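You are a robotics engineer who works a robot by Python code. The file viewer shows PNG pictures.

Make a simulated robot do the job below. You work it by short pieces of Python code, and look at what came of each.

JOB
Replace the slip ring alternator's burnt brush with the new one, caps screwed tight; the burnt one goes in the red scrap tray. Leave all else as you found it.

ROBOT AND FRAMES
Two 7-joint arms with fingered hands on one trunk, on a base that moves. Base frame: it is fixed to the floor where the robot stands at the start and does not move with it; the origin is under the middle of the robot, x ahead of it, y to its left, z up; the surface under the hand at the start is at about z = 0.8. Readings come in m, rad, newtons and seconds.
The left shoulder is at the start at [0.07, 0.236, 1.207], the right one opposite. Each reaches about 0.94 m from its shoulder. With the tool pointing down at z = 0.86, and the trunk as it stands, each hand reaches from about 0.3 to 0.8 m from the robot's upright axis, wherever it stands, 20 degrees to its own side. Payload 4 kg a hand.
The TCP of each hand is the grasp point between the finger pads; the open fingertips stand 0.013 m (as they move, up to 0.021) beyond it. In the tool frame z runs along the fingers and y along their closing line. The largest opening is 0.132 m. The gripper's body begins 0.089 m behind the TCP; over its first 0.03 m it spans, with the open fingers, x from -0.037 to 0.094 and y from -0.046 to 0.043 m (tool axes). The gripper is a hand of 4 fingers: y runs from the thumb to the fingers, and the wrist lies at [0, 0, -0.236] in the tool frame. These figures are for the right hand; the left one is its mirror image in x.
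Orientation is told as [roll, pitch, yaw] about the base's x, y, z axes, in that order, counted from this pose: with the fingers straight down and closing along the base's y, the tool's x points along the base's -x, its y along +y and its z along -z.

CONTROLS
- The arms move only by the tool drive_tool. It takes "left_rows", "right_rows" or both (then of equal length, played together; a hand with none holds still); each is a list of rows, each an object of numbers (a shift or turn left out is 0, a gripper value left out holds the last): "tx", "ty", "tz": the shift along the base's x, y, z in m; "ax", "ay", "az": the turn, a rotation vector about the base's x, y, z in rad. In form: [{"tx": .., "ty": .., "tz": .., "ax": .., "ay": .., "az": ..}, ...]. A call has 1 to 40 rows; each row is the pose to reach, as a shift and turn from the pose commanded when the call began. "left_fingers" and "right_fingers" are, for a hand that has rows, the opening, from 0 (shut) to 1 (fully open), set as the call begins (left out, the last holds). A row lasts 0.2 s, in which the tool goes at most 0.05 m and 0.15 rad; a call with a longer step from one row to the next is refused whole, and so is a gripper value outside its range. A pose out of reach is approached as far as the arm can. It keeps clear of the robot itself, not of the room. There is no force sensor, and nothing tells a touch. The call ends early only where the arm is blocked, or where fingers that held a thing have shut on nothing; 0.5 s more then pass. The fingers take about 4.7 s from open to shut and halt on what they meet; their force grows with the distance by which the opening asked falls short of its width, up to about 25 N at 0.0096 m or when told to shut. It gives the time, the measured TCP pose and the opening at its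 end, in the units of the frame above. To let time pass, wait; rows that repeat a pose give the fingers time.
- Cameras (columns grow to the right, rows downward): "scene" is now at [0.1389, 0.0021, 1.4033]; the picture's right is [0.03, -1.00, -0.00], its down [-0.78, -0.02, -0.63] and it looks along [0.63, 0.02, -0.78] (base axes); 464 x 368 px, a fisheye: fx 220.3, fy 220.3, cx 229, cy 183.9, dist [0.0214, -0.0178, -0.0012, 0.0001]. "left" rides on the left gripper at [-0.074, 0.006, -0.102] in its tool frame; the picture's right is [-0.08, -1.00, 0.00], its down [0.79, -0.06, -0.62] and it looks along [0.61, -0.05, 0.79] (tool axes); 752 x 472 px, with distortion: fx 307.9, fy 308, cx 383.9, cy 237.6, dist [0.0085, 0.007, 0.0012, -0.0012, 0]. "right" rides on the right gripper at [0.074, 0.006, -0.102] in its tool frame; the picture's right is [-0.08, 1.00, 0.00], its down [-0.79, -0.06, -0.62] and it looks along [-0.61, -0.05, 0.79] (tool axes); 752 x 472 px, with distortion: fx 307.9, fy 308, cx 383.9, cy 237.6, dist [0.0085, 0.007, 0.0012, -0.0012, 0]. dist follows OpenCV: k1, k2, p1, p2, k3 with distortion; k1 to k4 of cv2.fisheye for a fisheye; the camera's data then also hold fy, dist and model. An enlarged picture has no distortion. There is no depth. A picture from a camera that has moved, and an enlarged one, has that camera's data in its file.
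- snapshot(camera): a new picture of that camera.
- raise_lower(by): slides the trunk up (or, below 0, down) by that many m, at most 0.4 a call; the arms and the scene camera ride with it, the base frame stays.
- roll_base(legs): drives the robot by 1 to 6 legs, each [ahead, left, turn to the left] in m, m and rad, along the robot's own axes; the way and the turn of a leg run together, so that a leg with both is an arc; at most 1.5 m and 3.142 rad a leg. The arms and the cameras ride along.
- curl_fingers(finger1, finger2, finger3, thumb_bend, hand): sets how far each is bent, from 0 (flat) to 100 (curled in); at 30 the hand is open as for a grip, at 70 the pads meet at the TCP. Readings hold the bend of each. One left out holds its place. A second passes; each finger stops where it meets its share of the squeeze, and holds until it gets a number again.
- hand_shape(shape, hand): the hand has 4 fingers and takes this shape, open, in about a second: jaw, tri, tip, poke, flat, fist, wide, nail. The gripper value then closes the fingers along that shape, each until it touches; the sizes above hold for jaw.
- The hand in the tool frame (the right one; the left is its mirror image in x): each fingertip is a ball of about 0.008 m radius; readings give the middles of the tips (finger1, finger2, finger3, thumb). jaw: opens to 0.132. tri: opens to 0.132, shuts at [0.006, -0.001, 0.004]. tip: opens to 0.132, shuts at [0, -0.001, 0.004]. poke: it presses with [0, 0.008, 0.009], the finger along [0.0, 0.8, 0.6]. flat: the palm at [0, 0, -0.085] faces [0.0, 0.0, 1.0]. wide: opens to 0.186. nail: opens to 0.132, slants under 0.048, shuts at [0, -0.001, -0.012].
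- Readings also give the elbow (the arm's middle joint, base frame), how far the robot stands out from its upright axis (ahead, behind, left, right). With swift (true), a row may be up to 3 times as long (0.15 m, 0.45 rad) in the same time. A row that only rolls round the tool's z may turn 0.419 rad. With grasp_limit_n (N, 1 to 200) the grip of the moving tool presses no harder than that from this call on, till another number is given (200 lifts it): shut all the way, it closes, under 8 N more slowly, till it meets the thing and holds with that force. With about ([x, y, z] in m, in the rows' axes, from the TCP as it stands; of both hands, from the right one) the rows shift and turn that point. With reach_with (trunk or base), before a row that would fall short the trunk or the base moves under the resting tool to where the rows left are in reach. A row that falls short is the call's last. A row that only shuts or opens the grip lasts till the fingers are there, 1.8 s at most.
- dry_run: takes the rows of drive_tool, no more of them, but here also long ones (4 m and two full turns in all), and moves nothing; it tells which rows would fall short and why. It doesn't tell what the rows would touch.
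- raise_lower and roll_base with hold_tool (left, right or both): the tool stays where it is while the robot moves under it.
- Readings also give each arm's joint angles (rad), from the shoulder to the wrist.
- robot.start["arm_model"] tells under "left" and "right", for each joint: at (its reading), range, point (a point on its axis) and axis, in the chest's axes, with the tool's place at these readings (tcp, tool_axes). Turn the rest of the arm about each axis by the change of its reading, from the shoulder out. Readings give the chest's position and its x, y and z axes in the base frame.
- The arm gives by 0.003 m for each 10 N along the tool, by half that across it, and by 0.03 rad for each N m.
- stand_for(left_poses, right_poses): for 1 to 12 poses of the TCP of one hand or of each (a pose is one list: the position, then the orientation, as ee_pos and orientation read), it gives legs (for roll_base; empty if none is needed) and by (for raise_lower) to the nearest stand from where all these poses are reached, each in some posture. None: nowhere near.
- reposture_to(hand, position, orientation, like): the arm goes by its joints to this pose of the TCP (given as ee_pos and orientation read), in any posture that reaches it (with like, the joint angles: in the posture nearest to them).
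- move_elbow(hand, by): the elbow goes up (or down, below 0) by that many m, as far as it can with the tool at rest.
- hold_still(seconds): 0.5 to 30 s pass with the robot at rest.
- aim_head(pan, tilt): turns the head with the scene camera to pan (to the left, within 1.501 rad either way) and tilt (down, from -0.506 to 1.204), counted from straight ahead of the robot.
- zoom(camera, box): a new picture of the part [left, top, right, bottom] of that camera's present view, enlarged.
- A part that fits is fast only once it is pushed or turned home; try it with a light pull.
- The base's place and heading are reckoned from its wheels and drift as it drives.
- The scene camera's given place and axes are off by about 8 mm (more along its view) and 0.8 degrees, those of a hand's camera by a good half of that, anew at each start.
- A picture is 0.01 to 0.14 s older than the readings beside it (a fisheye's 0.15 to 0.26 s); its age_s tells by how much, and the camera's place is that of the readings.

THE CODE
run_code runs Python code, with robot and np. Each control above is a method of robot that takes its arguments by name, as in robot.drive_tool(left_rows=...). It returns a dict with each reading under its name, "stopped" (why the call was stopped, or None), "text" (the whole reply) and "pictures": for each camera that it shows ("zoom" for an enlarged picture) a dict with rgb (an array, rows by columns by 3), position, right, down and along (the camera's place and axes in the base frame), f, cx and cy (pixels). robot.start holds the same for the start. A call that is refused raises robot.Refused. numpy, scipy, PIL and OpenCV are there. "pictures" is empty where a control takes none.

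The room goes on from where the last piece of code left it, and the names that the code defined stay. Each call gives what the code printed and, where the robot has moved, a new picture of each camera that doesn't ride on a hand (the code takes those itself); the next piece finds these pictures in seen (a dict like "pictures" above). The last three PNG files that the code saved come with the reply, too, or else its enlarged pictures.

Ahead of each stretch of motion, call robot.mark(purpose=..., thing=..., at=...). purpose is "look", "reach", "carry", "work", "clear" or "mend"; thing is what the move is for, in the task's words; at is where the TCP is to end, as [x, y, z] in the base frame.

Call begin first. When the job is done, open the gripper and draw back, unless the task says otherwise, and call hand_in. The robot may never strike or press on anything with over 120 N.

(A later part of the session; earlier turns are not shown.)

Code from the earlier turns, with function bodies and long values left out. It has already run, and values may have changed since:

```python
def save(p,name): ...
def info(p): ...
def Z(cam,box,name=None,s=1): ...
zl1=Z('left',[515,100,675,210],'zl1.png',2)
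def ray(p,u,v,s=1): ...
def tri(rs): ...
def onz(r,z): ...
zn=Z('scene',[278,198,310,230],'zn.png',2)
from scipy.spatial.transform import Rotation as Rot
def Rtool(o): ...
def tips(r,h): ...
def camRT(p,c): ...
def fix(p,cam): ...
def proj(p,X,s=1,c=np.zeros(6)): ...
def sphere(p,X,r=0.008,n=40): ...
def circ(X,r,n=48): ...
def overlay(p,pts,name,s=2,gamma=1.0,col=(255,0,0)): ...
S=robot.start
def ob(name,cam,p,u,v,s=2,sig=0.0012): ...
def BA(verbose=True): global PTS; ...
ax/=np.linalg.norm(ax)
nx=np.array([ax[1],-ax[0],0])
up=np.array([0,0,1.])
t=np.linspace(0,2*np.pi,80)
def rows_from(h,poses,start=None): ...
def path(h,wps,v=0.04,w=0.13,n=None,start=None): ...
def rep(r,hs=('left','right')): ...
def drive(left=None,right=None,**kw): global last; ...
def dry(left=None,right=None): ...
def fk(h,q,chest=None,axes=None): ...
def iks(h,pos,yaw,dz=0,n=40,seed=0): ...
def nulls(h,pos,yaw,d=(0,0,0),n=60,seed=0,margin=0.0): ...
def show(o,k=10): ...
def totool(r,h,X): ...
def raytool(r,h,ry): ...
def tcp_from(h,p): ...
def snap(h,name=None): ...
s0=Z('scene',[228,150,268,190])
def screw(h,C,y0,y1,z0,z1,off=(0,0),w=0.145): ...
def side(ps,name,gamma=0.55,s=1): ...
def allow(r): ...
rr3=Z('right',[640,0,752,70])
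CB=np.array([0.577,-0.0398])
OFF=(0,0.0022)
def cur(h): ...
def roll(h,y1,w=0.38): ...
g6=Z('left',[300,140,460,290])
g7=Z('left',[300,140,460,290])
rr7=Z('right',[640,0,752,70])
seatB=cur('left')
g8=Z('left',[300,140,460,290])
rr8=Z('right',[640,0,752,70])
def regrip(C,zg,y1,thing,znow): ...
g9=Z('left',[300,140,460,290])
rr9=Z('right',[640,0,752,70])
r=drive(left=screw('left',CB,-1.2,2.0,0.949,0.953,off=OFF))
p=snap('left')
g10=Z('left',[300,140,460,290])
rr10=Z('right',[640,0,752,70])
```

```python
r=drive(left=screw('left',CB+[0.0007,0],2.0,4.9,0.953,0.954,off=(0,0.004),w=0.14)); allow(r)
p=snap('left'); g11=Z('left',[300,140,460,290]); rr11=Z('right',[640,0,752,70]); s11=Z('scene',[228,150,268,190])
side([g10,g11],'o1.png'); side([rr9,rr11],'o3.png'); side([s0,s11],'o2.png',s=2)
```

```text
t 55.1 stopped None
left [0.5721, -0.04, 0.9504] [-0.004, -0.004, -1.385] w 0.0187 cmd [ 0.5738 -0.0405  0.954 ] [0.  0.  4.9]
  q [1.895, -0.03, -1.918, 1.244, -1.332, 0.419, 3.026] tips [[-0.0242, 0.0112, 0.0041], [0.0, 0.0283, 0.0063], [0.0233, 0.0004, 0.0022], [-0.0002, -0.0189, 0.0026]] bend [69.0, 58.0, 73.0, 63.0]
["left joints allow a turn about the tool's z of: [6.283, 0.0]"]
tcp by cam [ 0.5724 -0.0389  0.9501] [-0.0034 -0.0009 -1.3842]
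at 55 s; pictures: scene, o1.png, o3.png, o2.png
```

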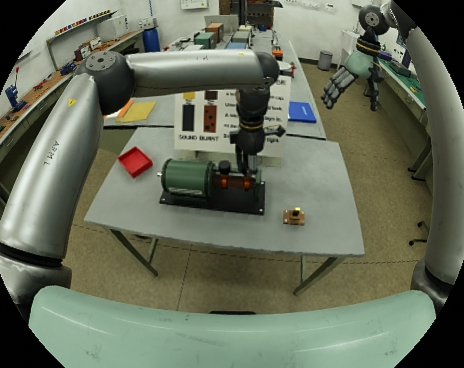

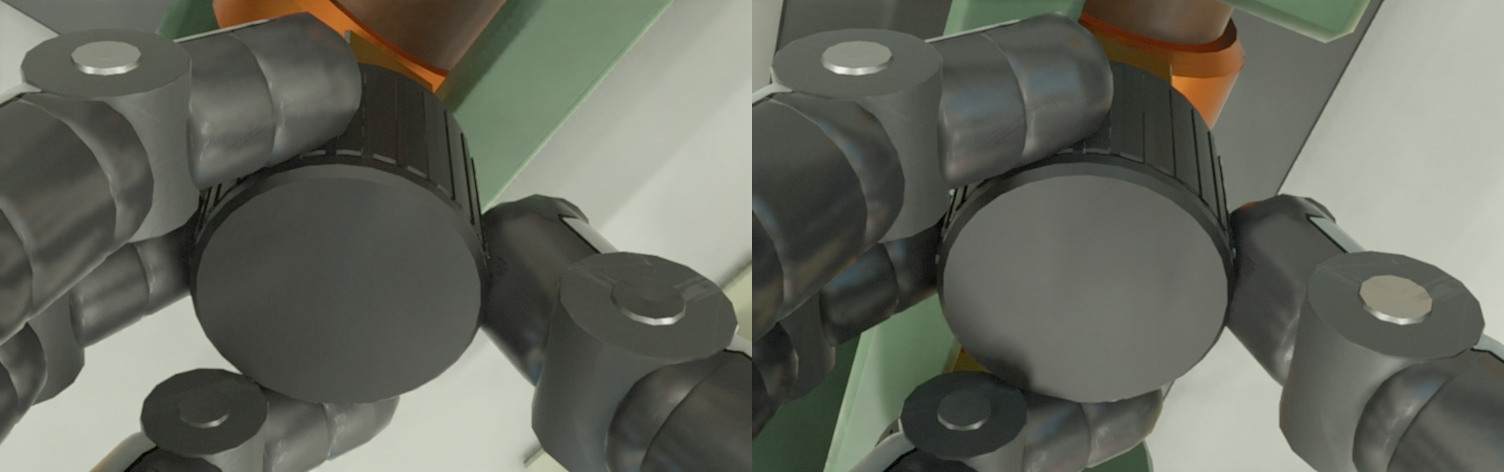

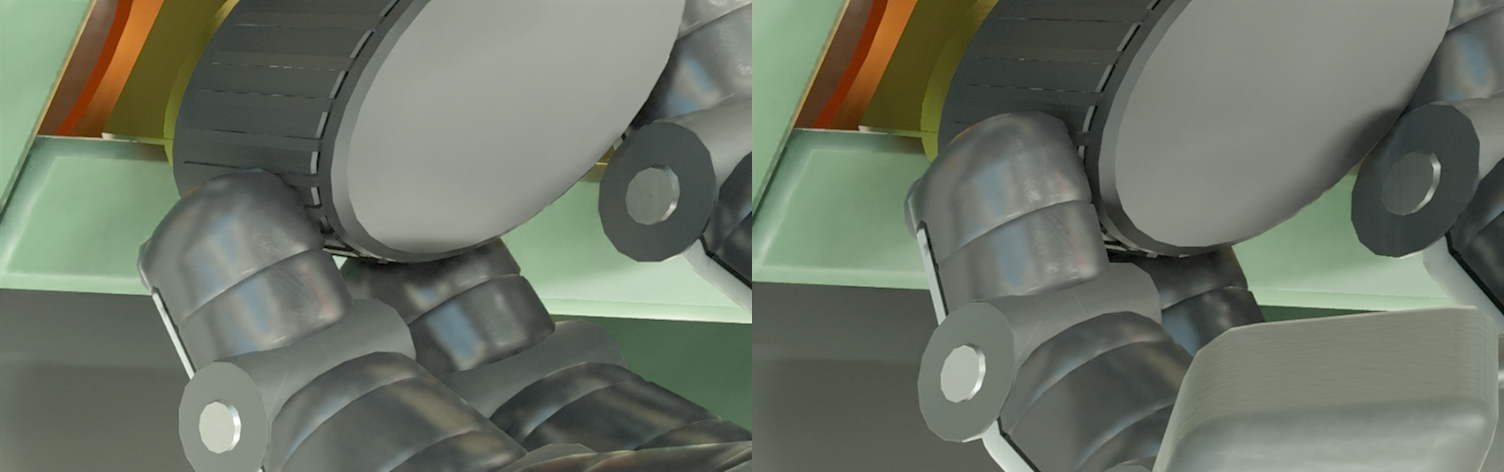

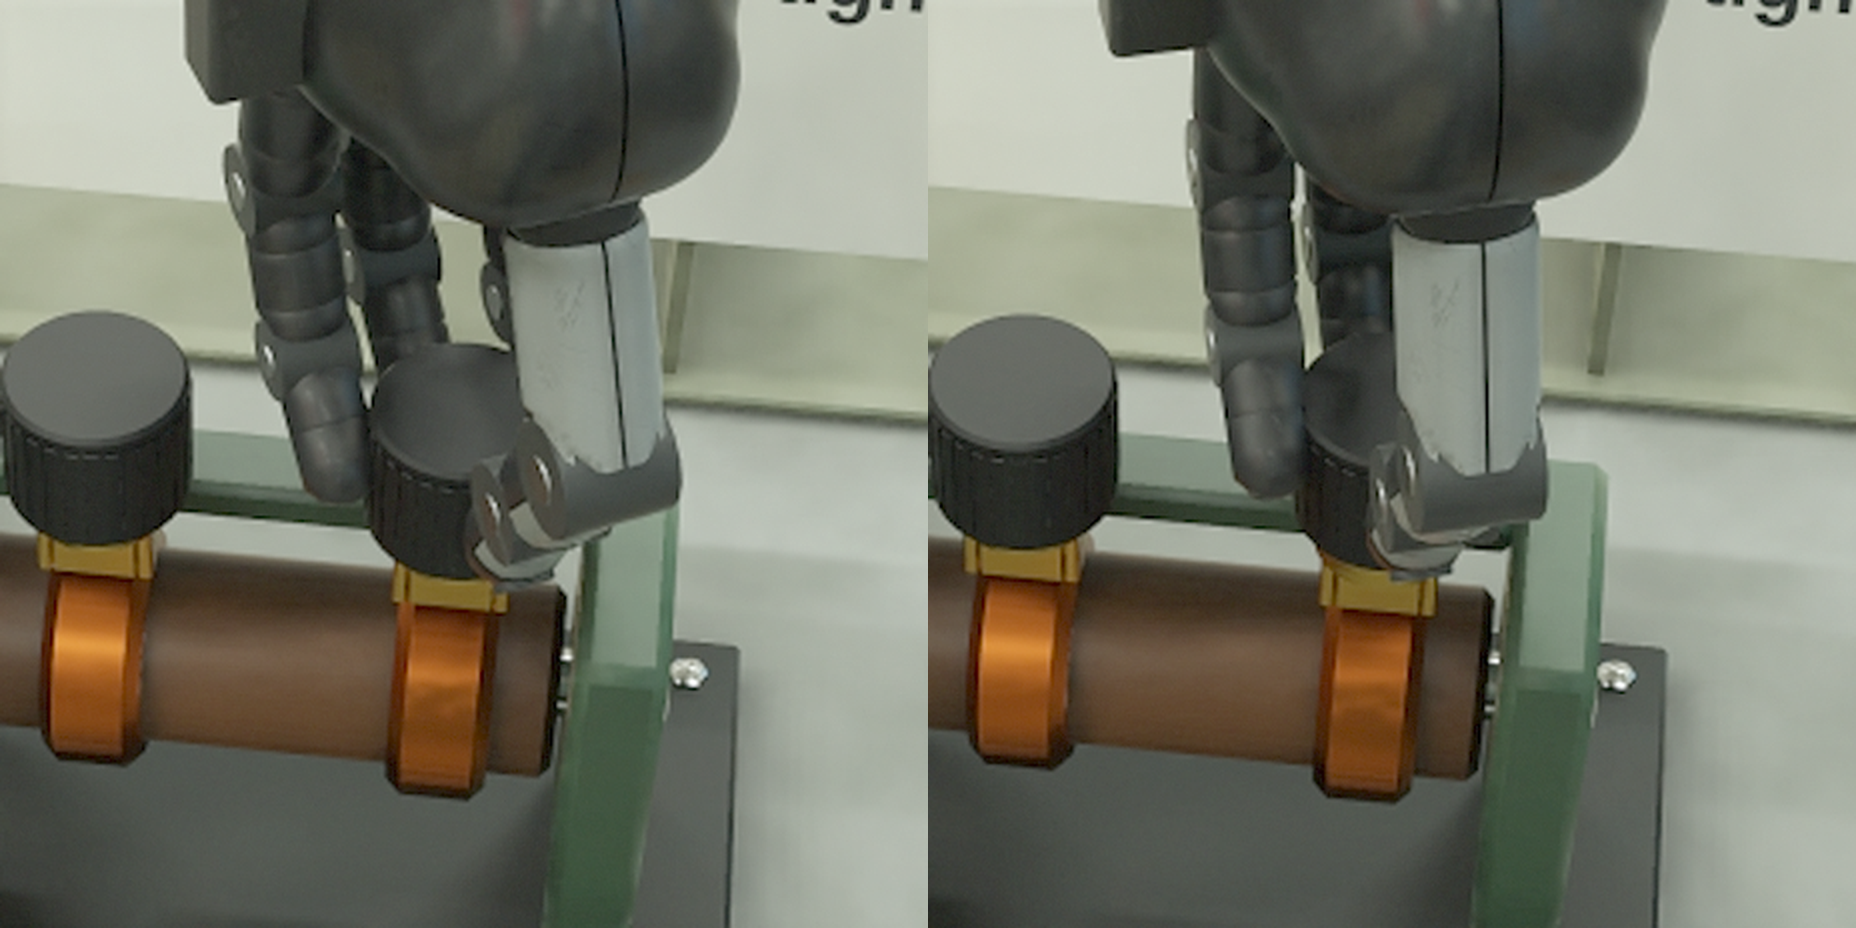

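```python
OFF=(0,0); CB=np.array([0.578,-0.0397])
def regrip(C,zg,y1,thing,znow):
    y0=cur('left')[5]; sg=np.sign(y1-y0)
    T=np.array([C[0],C[1],zg,0,0,y1]); c=cur('left')
    robot.mark(purpose='reach',thing=thing,at=[float(x) for x in T[:3]])
    r=drive(left=[[c[0],c[1],znow,0,0,y0]]*2+[[C[0],C[1],znow+0.001,0,0,y0],[C[0],C[1],znow+0.005,0,0,y0],[C[0],C[1],0.960,0,0,y0+0.1*sg]],left_fingers=0.37)
    assert r['left_gripper_width']>0.04 and not r['stopped']
    r=drive(left=roll('left',y1-0.2*sg)); assert not r['stopped']
    r=drive(left=path('left',[T],v=0.01)); assert not r['stopped']
    return drive(left=[T],left_fingers=0.0)
r=regrip(CB,0.949,-1.2,'right brush cap',0.951)
g12=Z('left',[300,140,460,290]); rr12=Z('right',[640,0,752,70]); snap('left')
robot.mark(purpose='work',thing='right brush cap',at=[0.578,-0.04,0.954])
P=[[CB[0],CB[1],0.951,0,0,-1.13],[CB[0],CB[1],0.954,0,0,-1.0]]+list(screw('left',CB,-1.0,2.2,0.954,0.954,w=0.3))
r=drive(left=P); allow(r)
p=snap('left'); g13=Z('left',[300,140,460,290]); rr13=Z('right',[640,0,752,70])
side([g12,g13],'o1.png'); side([rr12,rr13],'o3.png')
```

```text
t 57.2 stopped None
left [0.5767, -0.0418, 0.9608] [0.003, -0.008, -1.487] w 0.0513 cmd [ 0.578  -0.0397  0.96  ] [0.  0.  4.8]
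  q [1.95, -0.044, -1.979, 1.244, -1.278, 0.487, 2.943] tips [[-0.0221, 0.032, 0.0042], [0.0004, 0.0353, 0.0051], [0.023, 0.0335, 0.0049], [0.0, -0.0342, 0.0025]] bend [55.0, 54.0, 55.0, 54.0]
t 61.1 stopped None
left [0.5766, -0.0404, 0.9594] [0.0, -0.003, -1.0] w 0.0504 cmd [ 0.578  -0.0397  0.96  ] [ 0.  0. -1.]
  q [2.159, -0.14, -2.334, 1.361, -0.824, 0.728, -2.587] tips [[-0.0221, 0.032, 0.0042], [0.0001, 0.0333, 0.0048], [0.0233, 0.0318, 0.0054], [0.0, -0.0342, 0.0025]] bend [55.0, 55.0, 55.0, 54.0]
t 62.3 stopped None
left [0.5761, -0.0391, 0.9495] [0.0, -0.008, -1.204] w 0.0504 cmd [ 0.578  -0.0397  0.949 ] [ 0.   0.  -1.2]
  q [2.161, -0.15, -2.374, 1.382, -0.754, 0.719, -2.744] tips [[-0.0221, 0.032, 0.0042], [0.0001, 0.0333, 0.0048], [0.0233, 0.0318, 0.0054], [0.0, -0.0342, 0.0025]] bend [55.0, 55.0, 55.0, 54.0]
t 66.0 stopped None
left [0.576, -0.0392, 0.9497] [0.0, -0.004, -1.2] w 0.0193 cmd [ 0.578  -0.0397  0.949 ] [ 0.   0.  -1.2]
  q [2.161, -0.155, -2.375, 1.375, -0.756, 0.726, -2.742] tips [[-0.0227, 0.0082, 0.0056], [0.0002, 0.0243, 0.0048], [0.0232, 0.0002, 0.0039], [0.0003, -0.0241, 0.003]] bend [70.0, 60.0, 73.0, 61.0]
tcp by cam [ 0.5766 -0.0386  0.9497] [ 0.0008 -0.0006 -1.1994]
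t 69.9 stopped None
left [0.576, -0.04, 0.9549] [0.004, -0.006, 2.201] w 0.0187 cmd [ 0.578  -0.0397  0.954 ] [0.  0.  2.2]
  q [1.955, -0.061, -2.014, 1.234, -1.257, 0.515, 0.351] tips [[-0.0227, 0.007, 0.005], [0.0002, 0.0252, 0.0049], [0.0233, 0.0013, 0.0056], [-0.0003, -0.0229, 0.0027]] bend [70.0, 60.0, 73.0, 61.0]
["left joints allow a turn about the tool's z of: [3.84, -2.793]"]
tcp by cam [ 0.576  -0.0393  0.9561] [ 0.0031 -0.0037  2.2021]
at 70 s; pictures: scene, o1.png, o3.png
```

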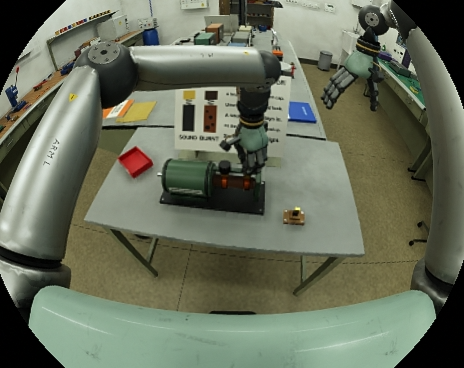

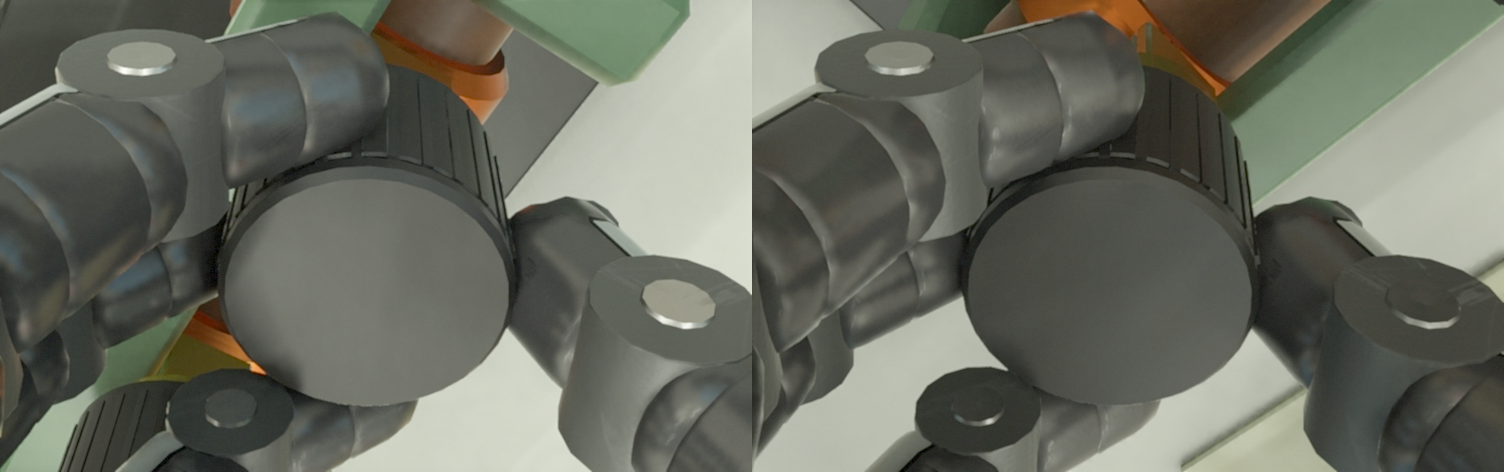

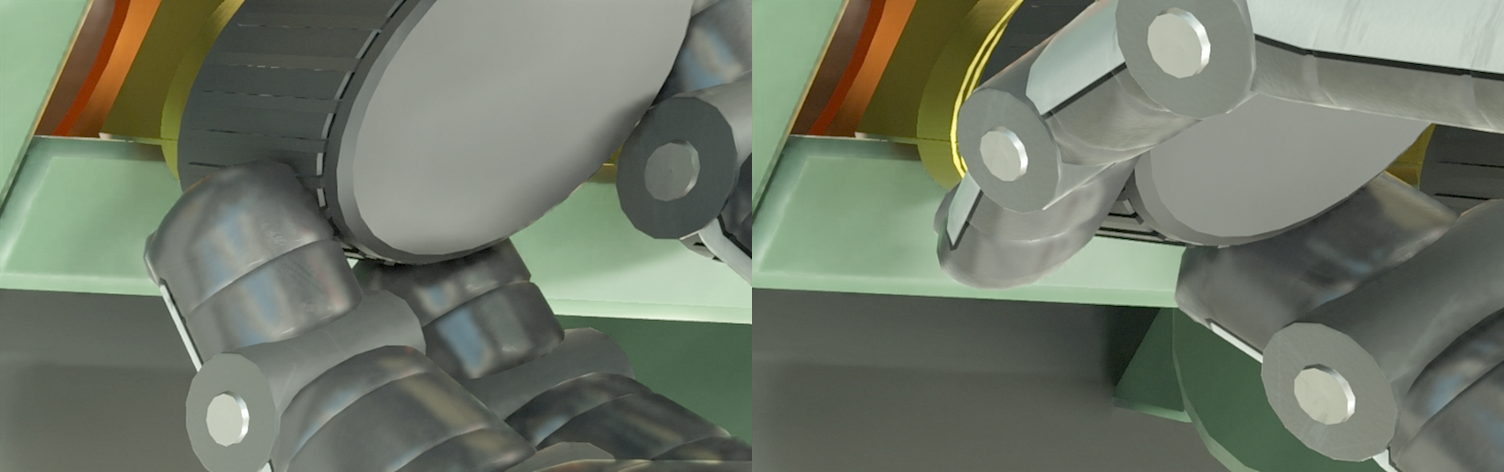

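```python
robot.mark(purpose='carry',thing='right brush cap',at=[0.579,-0.04,1.005])
r=drive(left=path('left',[[0.5795,-0.0395,0.975,0,0,2.6],[0.5795,-0.0395,1.005,0,0,3.3]],v=0.012,w=0.14))
L8=snap('left','L8.png'); rr14=Z('right',[600,0,752,95],'o3.png',2); s14=Z('scene',[228,145,268,185],'o2.png',2)
```

```text
t 72.2 stopped None
left [0.5781, -0.0388, 1.0055] [-0.001, -0.011, -2.983] w 0.0176 cmd [ 0.5795 -0.0395  1.005 ] [0.  0.  3.3]
  q [2.072, -0.079, -2.056, 1.225, -1.246, 0.651, 1.443] tips [[-0.0231, 0.0065, 0.0045], [0.0002, 0.0252, 0.0049], [0.0233, 0.0013, 0.0056], [-0.0001, -0.022, 0.0027]] bend [71.0, 60.0, 72.0, 61.0]
tcp by cam [ 0.5761 -0.0385  1.0031] [-0.0012 -0.0075 -2.9828]
at 72 s; pictures: scene, L8.png, o3.png, o2.png
```

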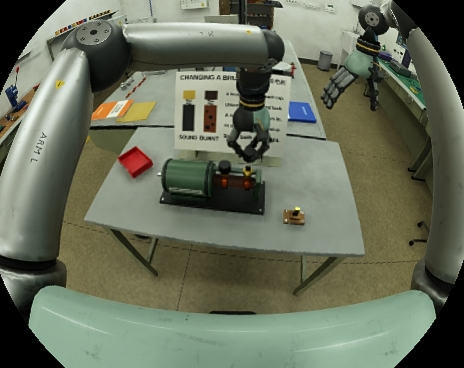

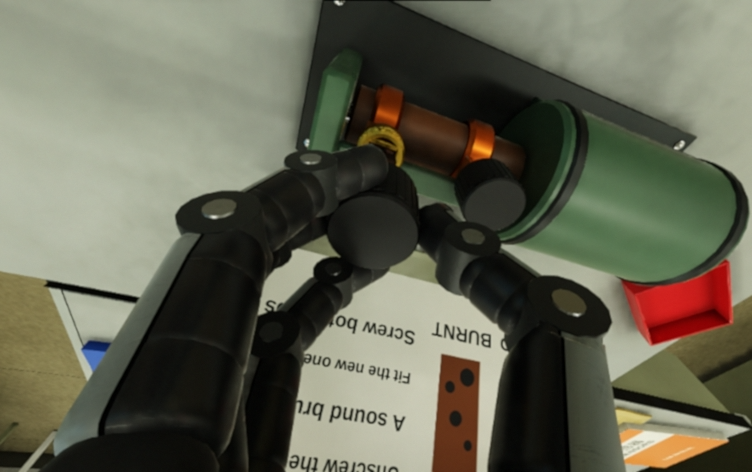

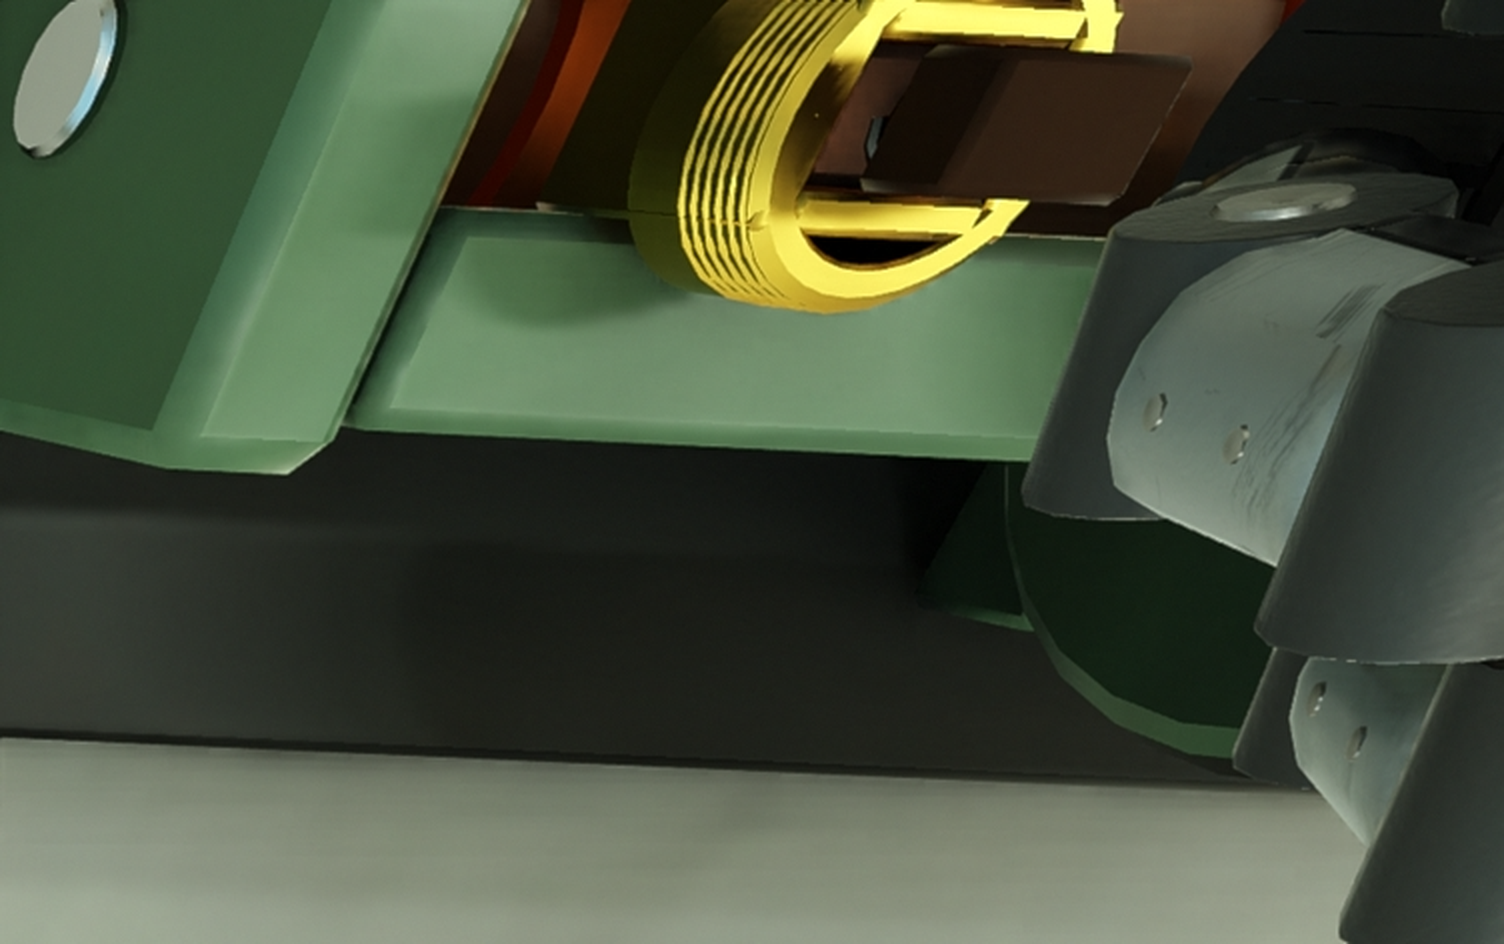

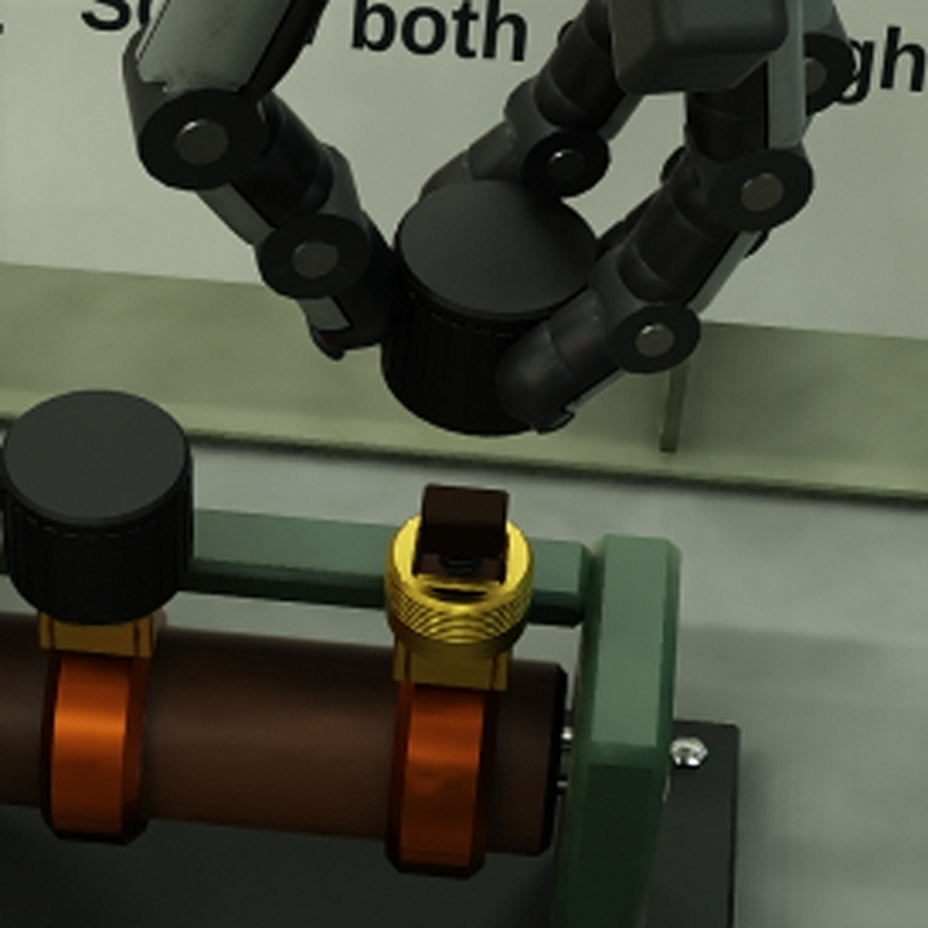

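```python
rb=Z('right',[660,0,730,44]); sb=Z('scene',[238,160,258,180])
print(sb['f'],s14['f'],rb['f'],rr14['f'])
pr=fix(rr14,'right'); ps=fix(s14,'scene')
for a,b in [((1003,47),(507,528)),((1192,58),(423,522)),((1120,203),(427,484)),((925,197),(508,490))]:
    print(tri([ray(pr,*a,2),ray(ps,*b,2)]))
pn=fix(zn,'scene'); pl=fix(zl1,'left')
for a,b in [((479,350),(1190,846)),((559,358),(1269,862)),((558,396),(1236,906)),((478,388),(1158,893))]:
    print('new',tri([ray(pn,*a,2),ray(pl,*b,2)]))
overlay(rb,[],'o1.png',2,0.7); overlay(sb,[],'o2.png',2,0.6)
```

```text
1730.9 1730.9 3285.2 1523.0
(array([ 0.57  , -0.0481,  0.9476]), [0.0001, 0.0001])
(array([ 0.5718, -0.0324,  0.9475]), [0.0002, 0.0002])
(array([ 0.5814, -0.0333,  0.9479]), [0.0003, 0.0003])
(array([ 0.5801, -0.0487,  0.9472]), [0.0001, 0.0001])
new (array([ 0.4937, -0.1896,  0.8575]), [0.0005, 0.0005])
new (array([ 0.4918, -0.2044,  0.8582]), [0.0002, 0.0002])
new (array([ 0.4831, -0.2027,  0.8591]), [0.0002, 0.0002])
new (array([ 0.4846, -0.1878,  0.8588]), [0.0001, 0.0001])
at 72 s; pictures: o1.png, o2.png
```

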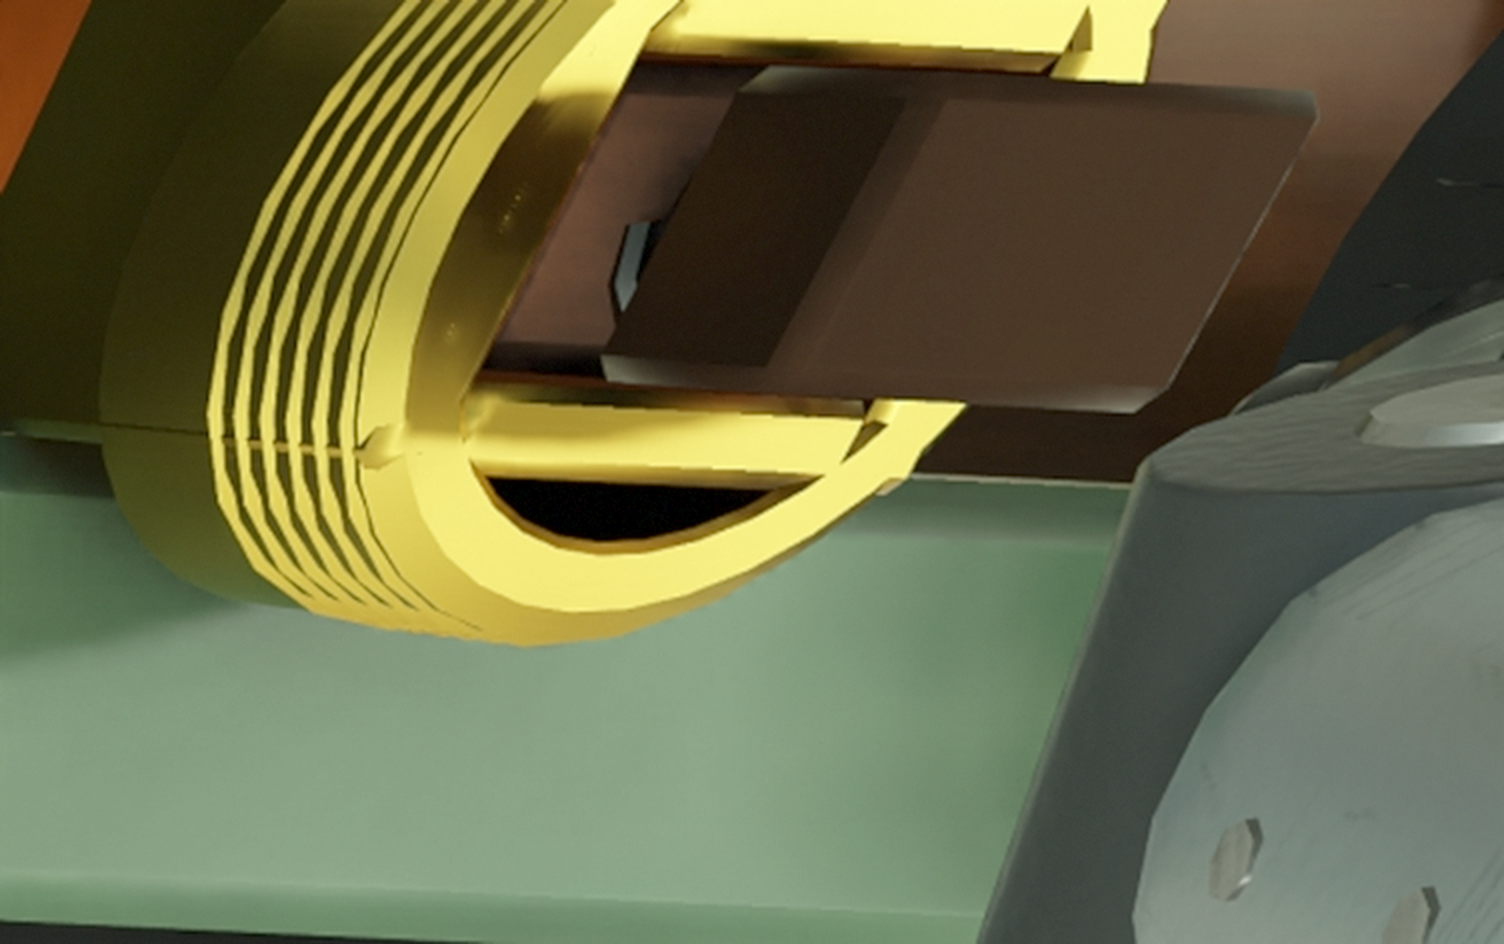

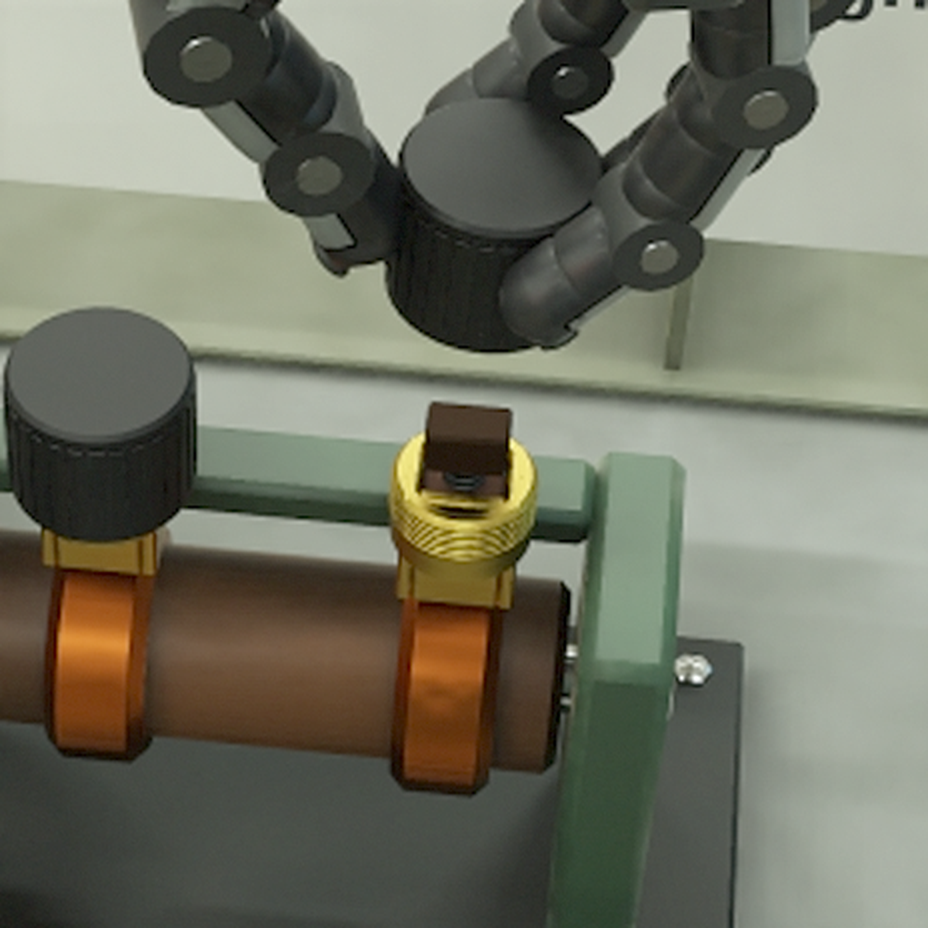

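```python
H=np.array([0.5758,-0.0406,0.9476]); N=np.array([0.4883,-0.1961,0.8584])
def rect(c,a=0.016,b=0.010,n=12,R=None):
    t=np.linspace(-.5,.5,n); o=np.ones(n)*.5
    uv=np.r_[np.c_[t,o],np.c_[t,-o],np.c_[o,t],np.c_[-o,t]]
    e1,e2=(ax,nx) if R is None else R
    return np.array(c)+np.outer(uv[:,0]*a,e1)+np.outer(uv[:,1]*b,e2)
def onplane(r,p0,n): o,d=r; return o+d*((p0-o)@n)/(d@n)
def loc(X,c): return np.array([(X-c)@ax,(X-c)@nx,X[2]])
pr=fix(rb,'right'); ps=fix(sb,'scene')
print('head bottom',loc(onplane(ray(pr,670,225,2),H-ax*0.008,ax),H))
print('carbon top',loc(onplane(ray(pr,560,215,2),H-ax*0.008,ax),H))
print('head bottom s',loc(onplane(ray(ps,466,473,2),H-nx*0.005,nx),H))
print('holder bottom s',loc(onplane(ray(ps,455,604,2),H-nx*0.008,nx),H))
for uv in[(513,421),(490,441),(481,494)]: print('new',loc(onplane(ray(pn,*uv,2),N-nx*0.005,nx),N))
zt_=0.9335
g=[rect(H),rect(H-up*0.008),circ([H[0],H[1],zt_],0.013),rect([H[0],H[1],zt_],0.0176,0.0116)]
overlay(pr,g,'o1.png',2,0.7); 
im=overlay(ps,g+[np.array([H[0],H[1],0.8755])+0.022*(np.outer(np.cos(t),nx)+np.outer(np.sin(t),up))],None,4,0.6); im.crop((600,700,1300,1650)).save('o2.png')
overlay(pl,[rect(N),rect(N-up*0.008),rect(N-up*0.016),rect(N-up*0.036,0.0176,0.0116)],None,4,0.7).crop((1750,1200,2700,1888)).save('o3.png')
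```

```text
head bottom [-0.008   0.      0.9398]
carbon top [-0.008  -0.0001  0.934 ]
head bottom s [-0.0001 -0.005   0.9393]
holder bottom s [-0.0001 -0.008   0.9051]
new [-0.0008 -0.005   0.8496]
new [ 0.0017 -0.005   0.8419]
new [-0.0009 -0.005   0.8228]
at 72 s; pictures: o1.png, o2.png, o3.png
```

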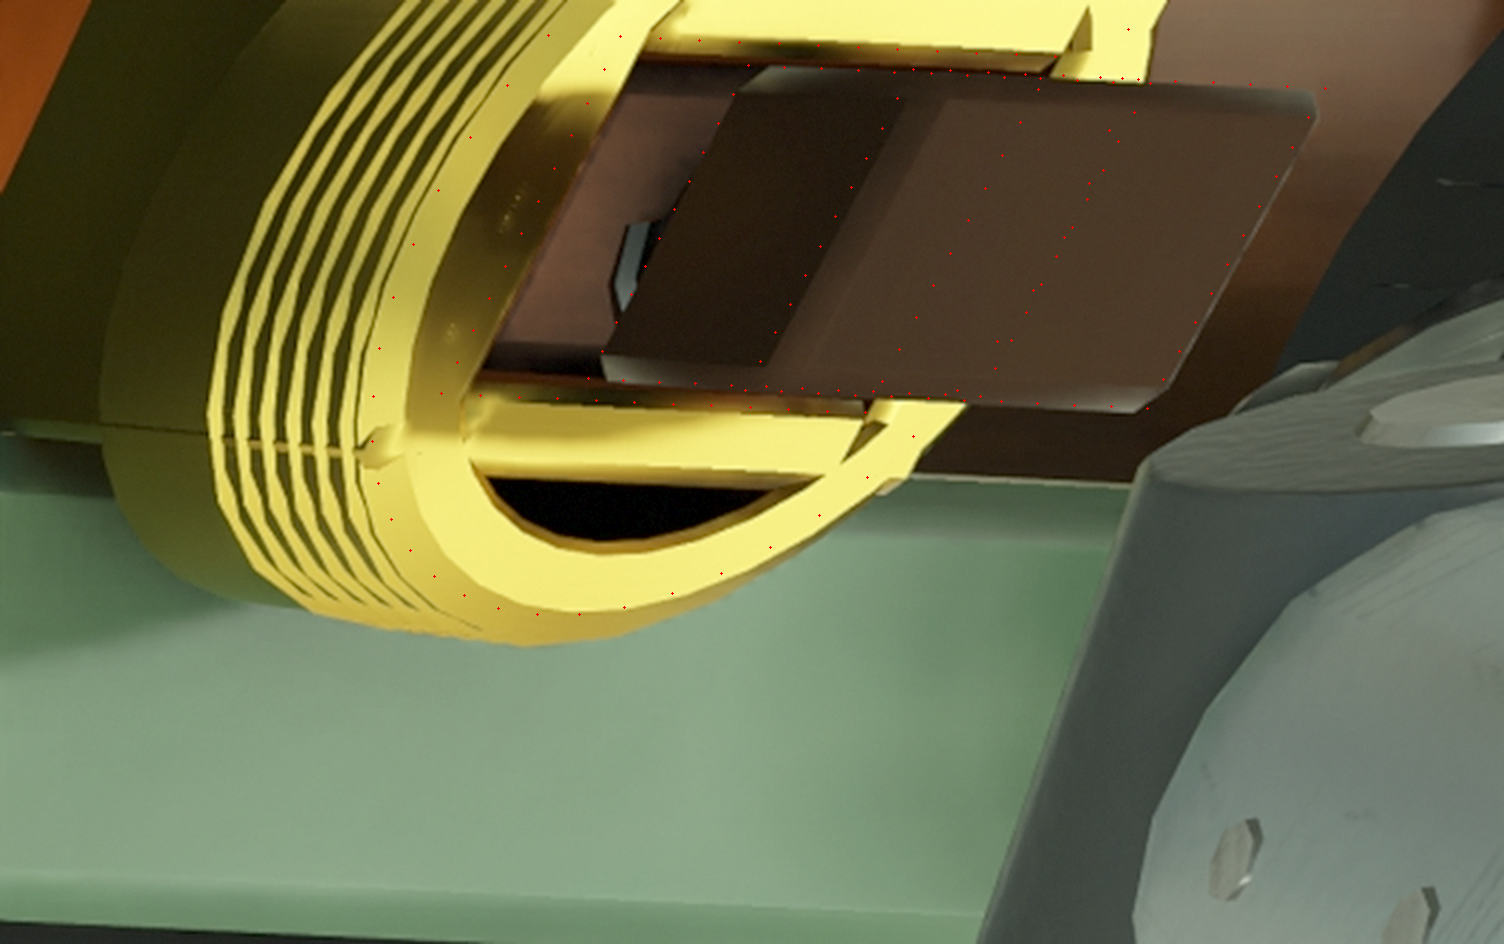

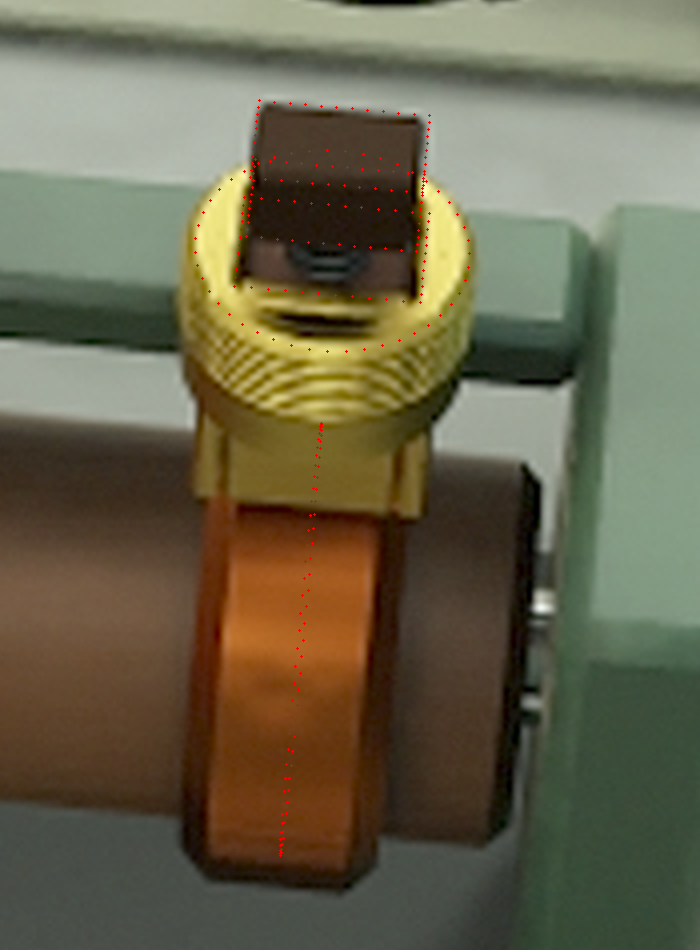

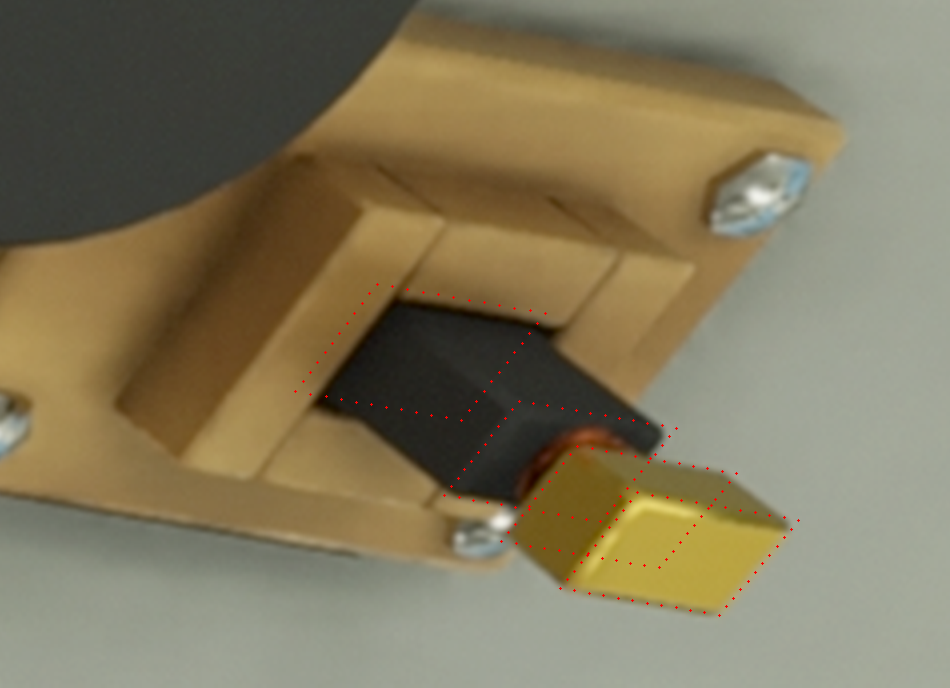

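```python
sc=fix(S['pictures']['scene'],'scene')
print([onz(ray(sc,*uv),0.801) for uv in[(85,219),(200,244),(230,248),(363,253)]])
YB=3*np.pi/2-0.1118
for cp,yy in(((0.46,0.02),4.6),((0.46,0.02),4.2),((0.465,0.06),4.4)):
  for pit in(-0.5,-0.8):
    print(cp,yy,pit)
    wp=[[0.47,cp[1],0.98,0,0,yy-0.3],[*cp,0.825,0,0,yy],[0.47,cp[1],0.98,0,0,yy],[H[0],H[1],0.98,0,0,YB],[H[0],H[1],0.948,0,0,YB],[H[0],H[1],1.02,0,0,YB],[0.62,0.25,1.03,0,pit/2,YB],[0.71,0.39,0.92,0,pit,YB],[0.72,0.40,0.845,0,pit,YB]]
    # tilt applied in base frame
    def tl(P):
        R=Rot.from_rotvec([0,P[4],0])*Rot.from_euler('z',P[5]); e=R.as_euler('xyz'); e[2]+=2*np.pi*round((P[5]-e[2])/2/np.pi); return list(P[:3])+list(e)
    r=robot.dry_run(left_rows=rows_from('left',[tl(P) for P in wp])); print(r['text'].split('\n')[0])
```

```text
[array([0.4579, 0.5528, 0.801 ]), array([0.3959, 0.1032, 0.801 ]), array([0.3852, 0.0121, 0.801 ]), array([ 0.3466, -0.4217,  0.801 ])]
(0.46, 0.02) 4.6 -0.5
every row is in reach
(0.46, 0.02) 4.6 -0.8
every row is in reach
(0.46, 0.02) 4.2 -0.5
every row is in reach
(0.46, 0.02) 4.2 -0.8
every row is in reach
(0.465, 0.06) 4.4 -0.5
every row is in reach
(0.465, 0.06) 4.4 -0.8
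every row is in reach
at 72 s; pictures: scene
```

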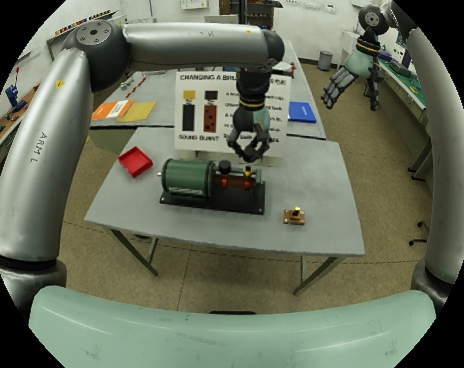

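```python
CP=np.array([0.455,0.02])
P=path('left',[[0.50,0.0,0.99,0,0,3.9],[0.457,0.02,0.92,0,0,4.45],[*CP,0.835,0,0,YB]],v=0.03,w=0.13)
P=np.r_[P,[[*CP,z,0,0,YB] for z in(0.829,0.825,0.822)]]
dry(left=P)
robot.mark(purpose='carry',thing='right brush cap',at=[0.455,0.02,0.822])
r=drive(left=P); L9=snap('left','L9.png'); g=Z('left',[300,140,460,290]); side([g13,g],'o1.png'); s15=Z('scene',[205,195,255,245],'o2.png',2)
```

```text
every row is in reach
left fingertips at the last pose, as now bent (base frame): [[0.457, -0.004, 0.818], [0.478, 0.017, 0.818], [0.457, 0.042, 0.818], [0.432, 0.022, 0.82]]
t 76.1 stopped None
left [0.4516, 0.02, 0.8233] [-0.001, -0.006, -1.685] w 0.0172 cmd [0.455 0.02  0.822] [0.     0.     4.6006]
  q [1.635, 0.243, -1.868, 1.81, -1.278, -0.007, 3.016] tips [[-0.0231, 0.0065, 0.0045], [0.0002, 0.0252, 0.0049], [0.0233, 0.0013, 0.0056], [-0.0001, -0.022, 0.0027]] bend [71.0, 60.0, 72.0, 61.0]
tcp by cam [0.4514 0.0202 0.8227] [-0.0028 -0.0037 -1.683 ]
at 76 s; pictures: scene, L9.png, o1.png, o2.png
```

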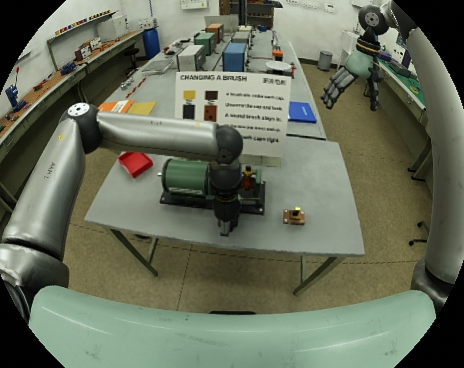

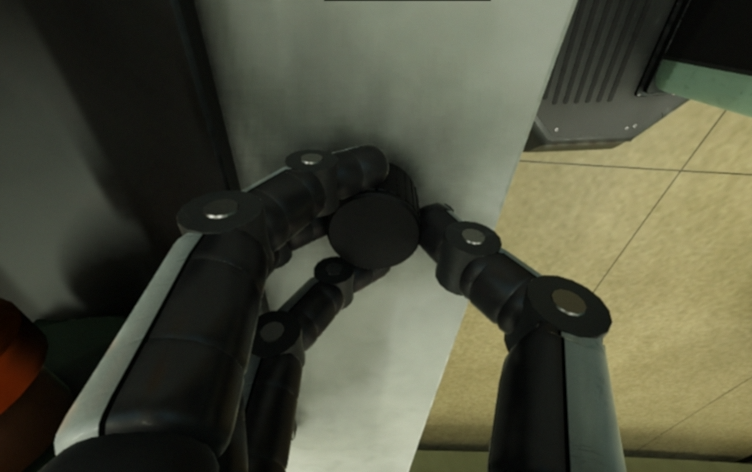

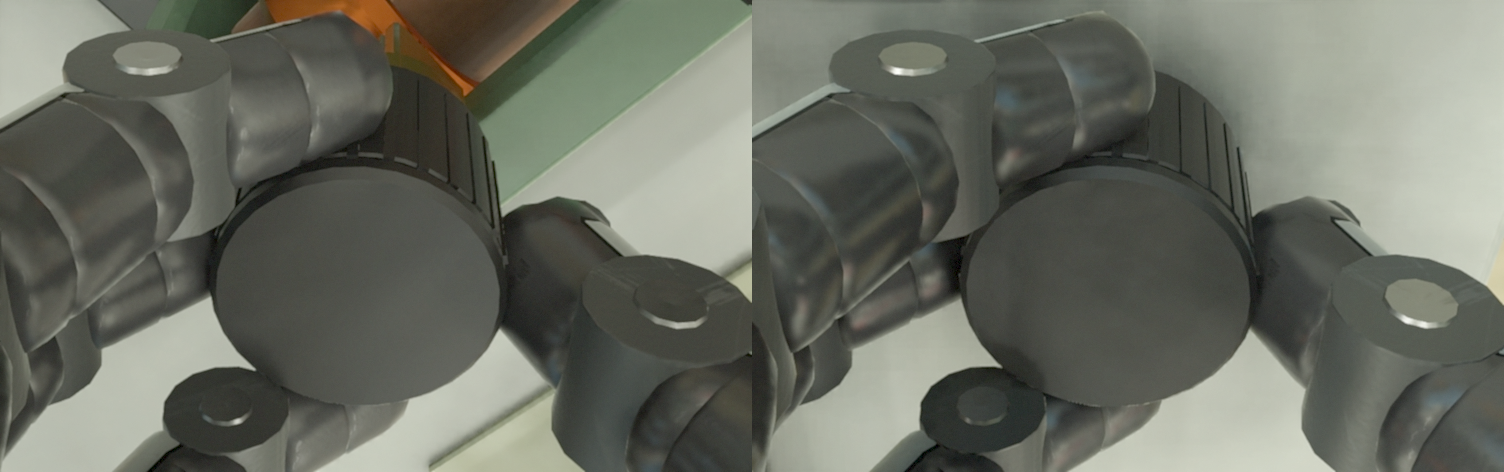

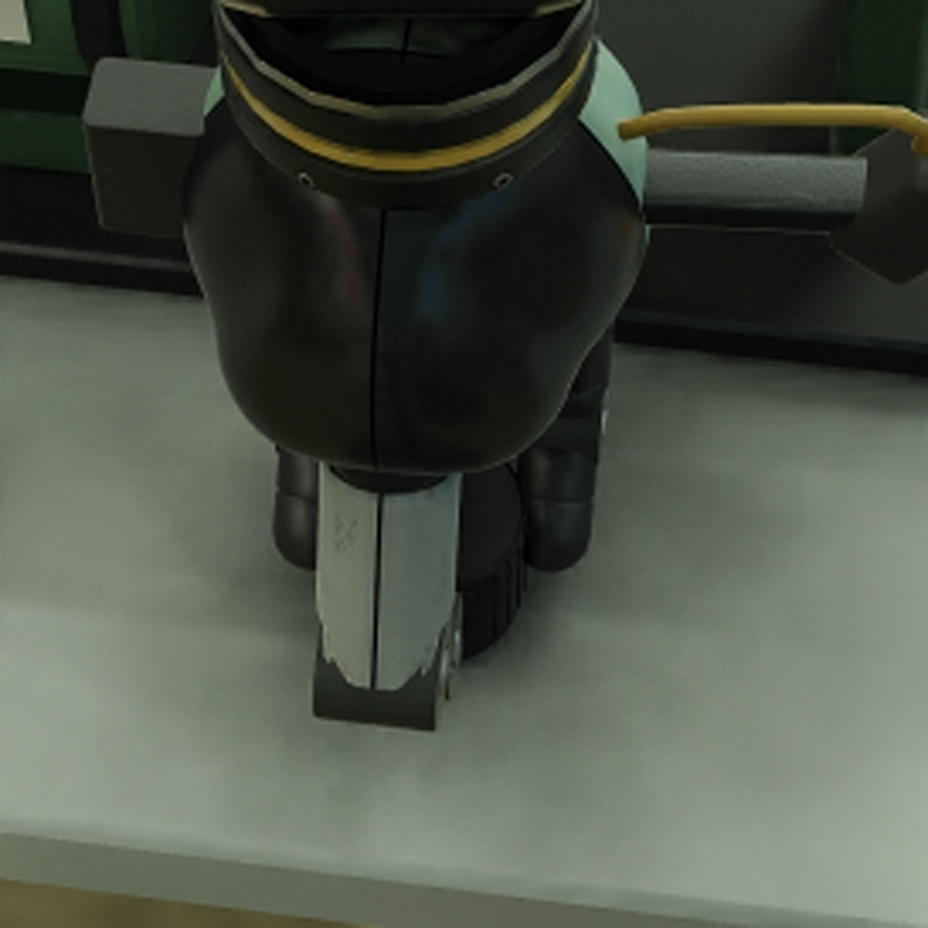

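```python
robot.mark(purpose='clear',thing='right brush cap',at=[0.455,0.02,0.86])
r=drive(left=[[*CP,0.8215,0,0,YB]]*5+[[*CP,z,0,0,YB] for z in(0.828,0.842,0.86)],left_fingers=0.37)
capview=Z('left',[260,60,540,300]); L10=snap('left')
robot.mark(purpose='reach',thing='burnt brush',at=[0.577,-0.0406,0.948])
P=path('left',[[0.47,0.012,0.95,0,0,YB],[0.53,-0.025,0.985,0,0,YB],[0.578,-0.0406,0.972,0,0,YB]],v=0.035)
r=drive(left=P,left_fingers=0.22); r11=r
L11=snap('left'); zb=Z('left',[290,110,490,270]); sb2=Z('scene',[228,145,268,185]); rb2=Z('right',[600,0,752,95])
for pic,cam,nm in((zb,'left','o1.png'),(sb2,'scene','o2.png'),(rb2,'right','o3.png')):
    q=fix(pic,cam); overlay(q,[rect(H)]+[sphere(q,t_) for t_ in tips(r,'left')[[1,3]]],nm,2,0.6)
```

```text
t 79.8 stopped None
left [0.4535, 0.0193, 0.8629] [-0.003, -0.004, -1.685] w 0.05 cmd [0.455 0.02  0.86 ] [0.     0.     4.6006]
  q [1.628, 0.267, -1.737, 1.826, -1.408, 0.017, 3.012] tips [[-0.0224, 0.0326, 0.0052], [-0.0006, 0.0334, 0.0051], [0.0236, 0.0332, 0.0046], [-0.0006, -0.0341, 0.0036]] bend [55.0, 55.0, 55.0, 55.0]
tcp by cam [0.4533 0.0212 0.862 ] [-0.0033 -0.002  -1.6831]
t 82.1 stopped None
left [0.575, -0.0434, 0.9715] [-0.006, -0.004, -1.684] w 0.0291 cmd [ 0.578  -0.0406  0.972 ] [0.     0.     4.6006]
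  q [1.981, -0.063, -2.005, 1.23, -1.269, 0.539, 2.744] tips [[-0.023, 0.023, 0.0056], [0.0002, 0.0218, 0.0045], [0.0226, 0.022, 0.0055], [0.0006, -0.0245, 0.0024]] bend [62.0, 61.0, 61.0, 61.0]
tcp by cam [ 0.5752 -0.0419  0.972 ] [-0.0061 -0.0024 -1.6833]
at 82 s; pictures: scene, o1.png, o2.png, o3.png
```

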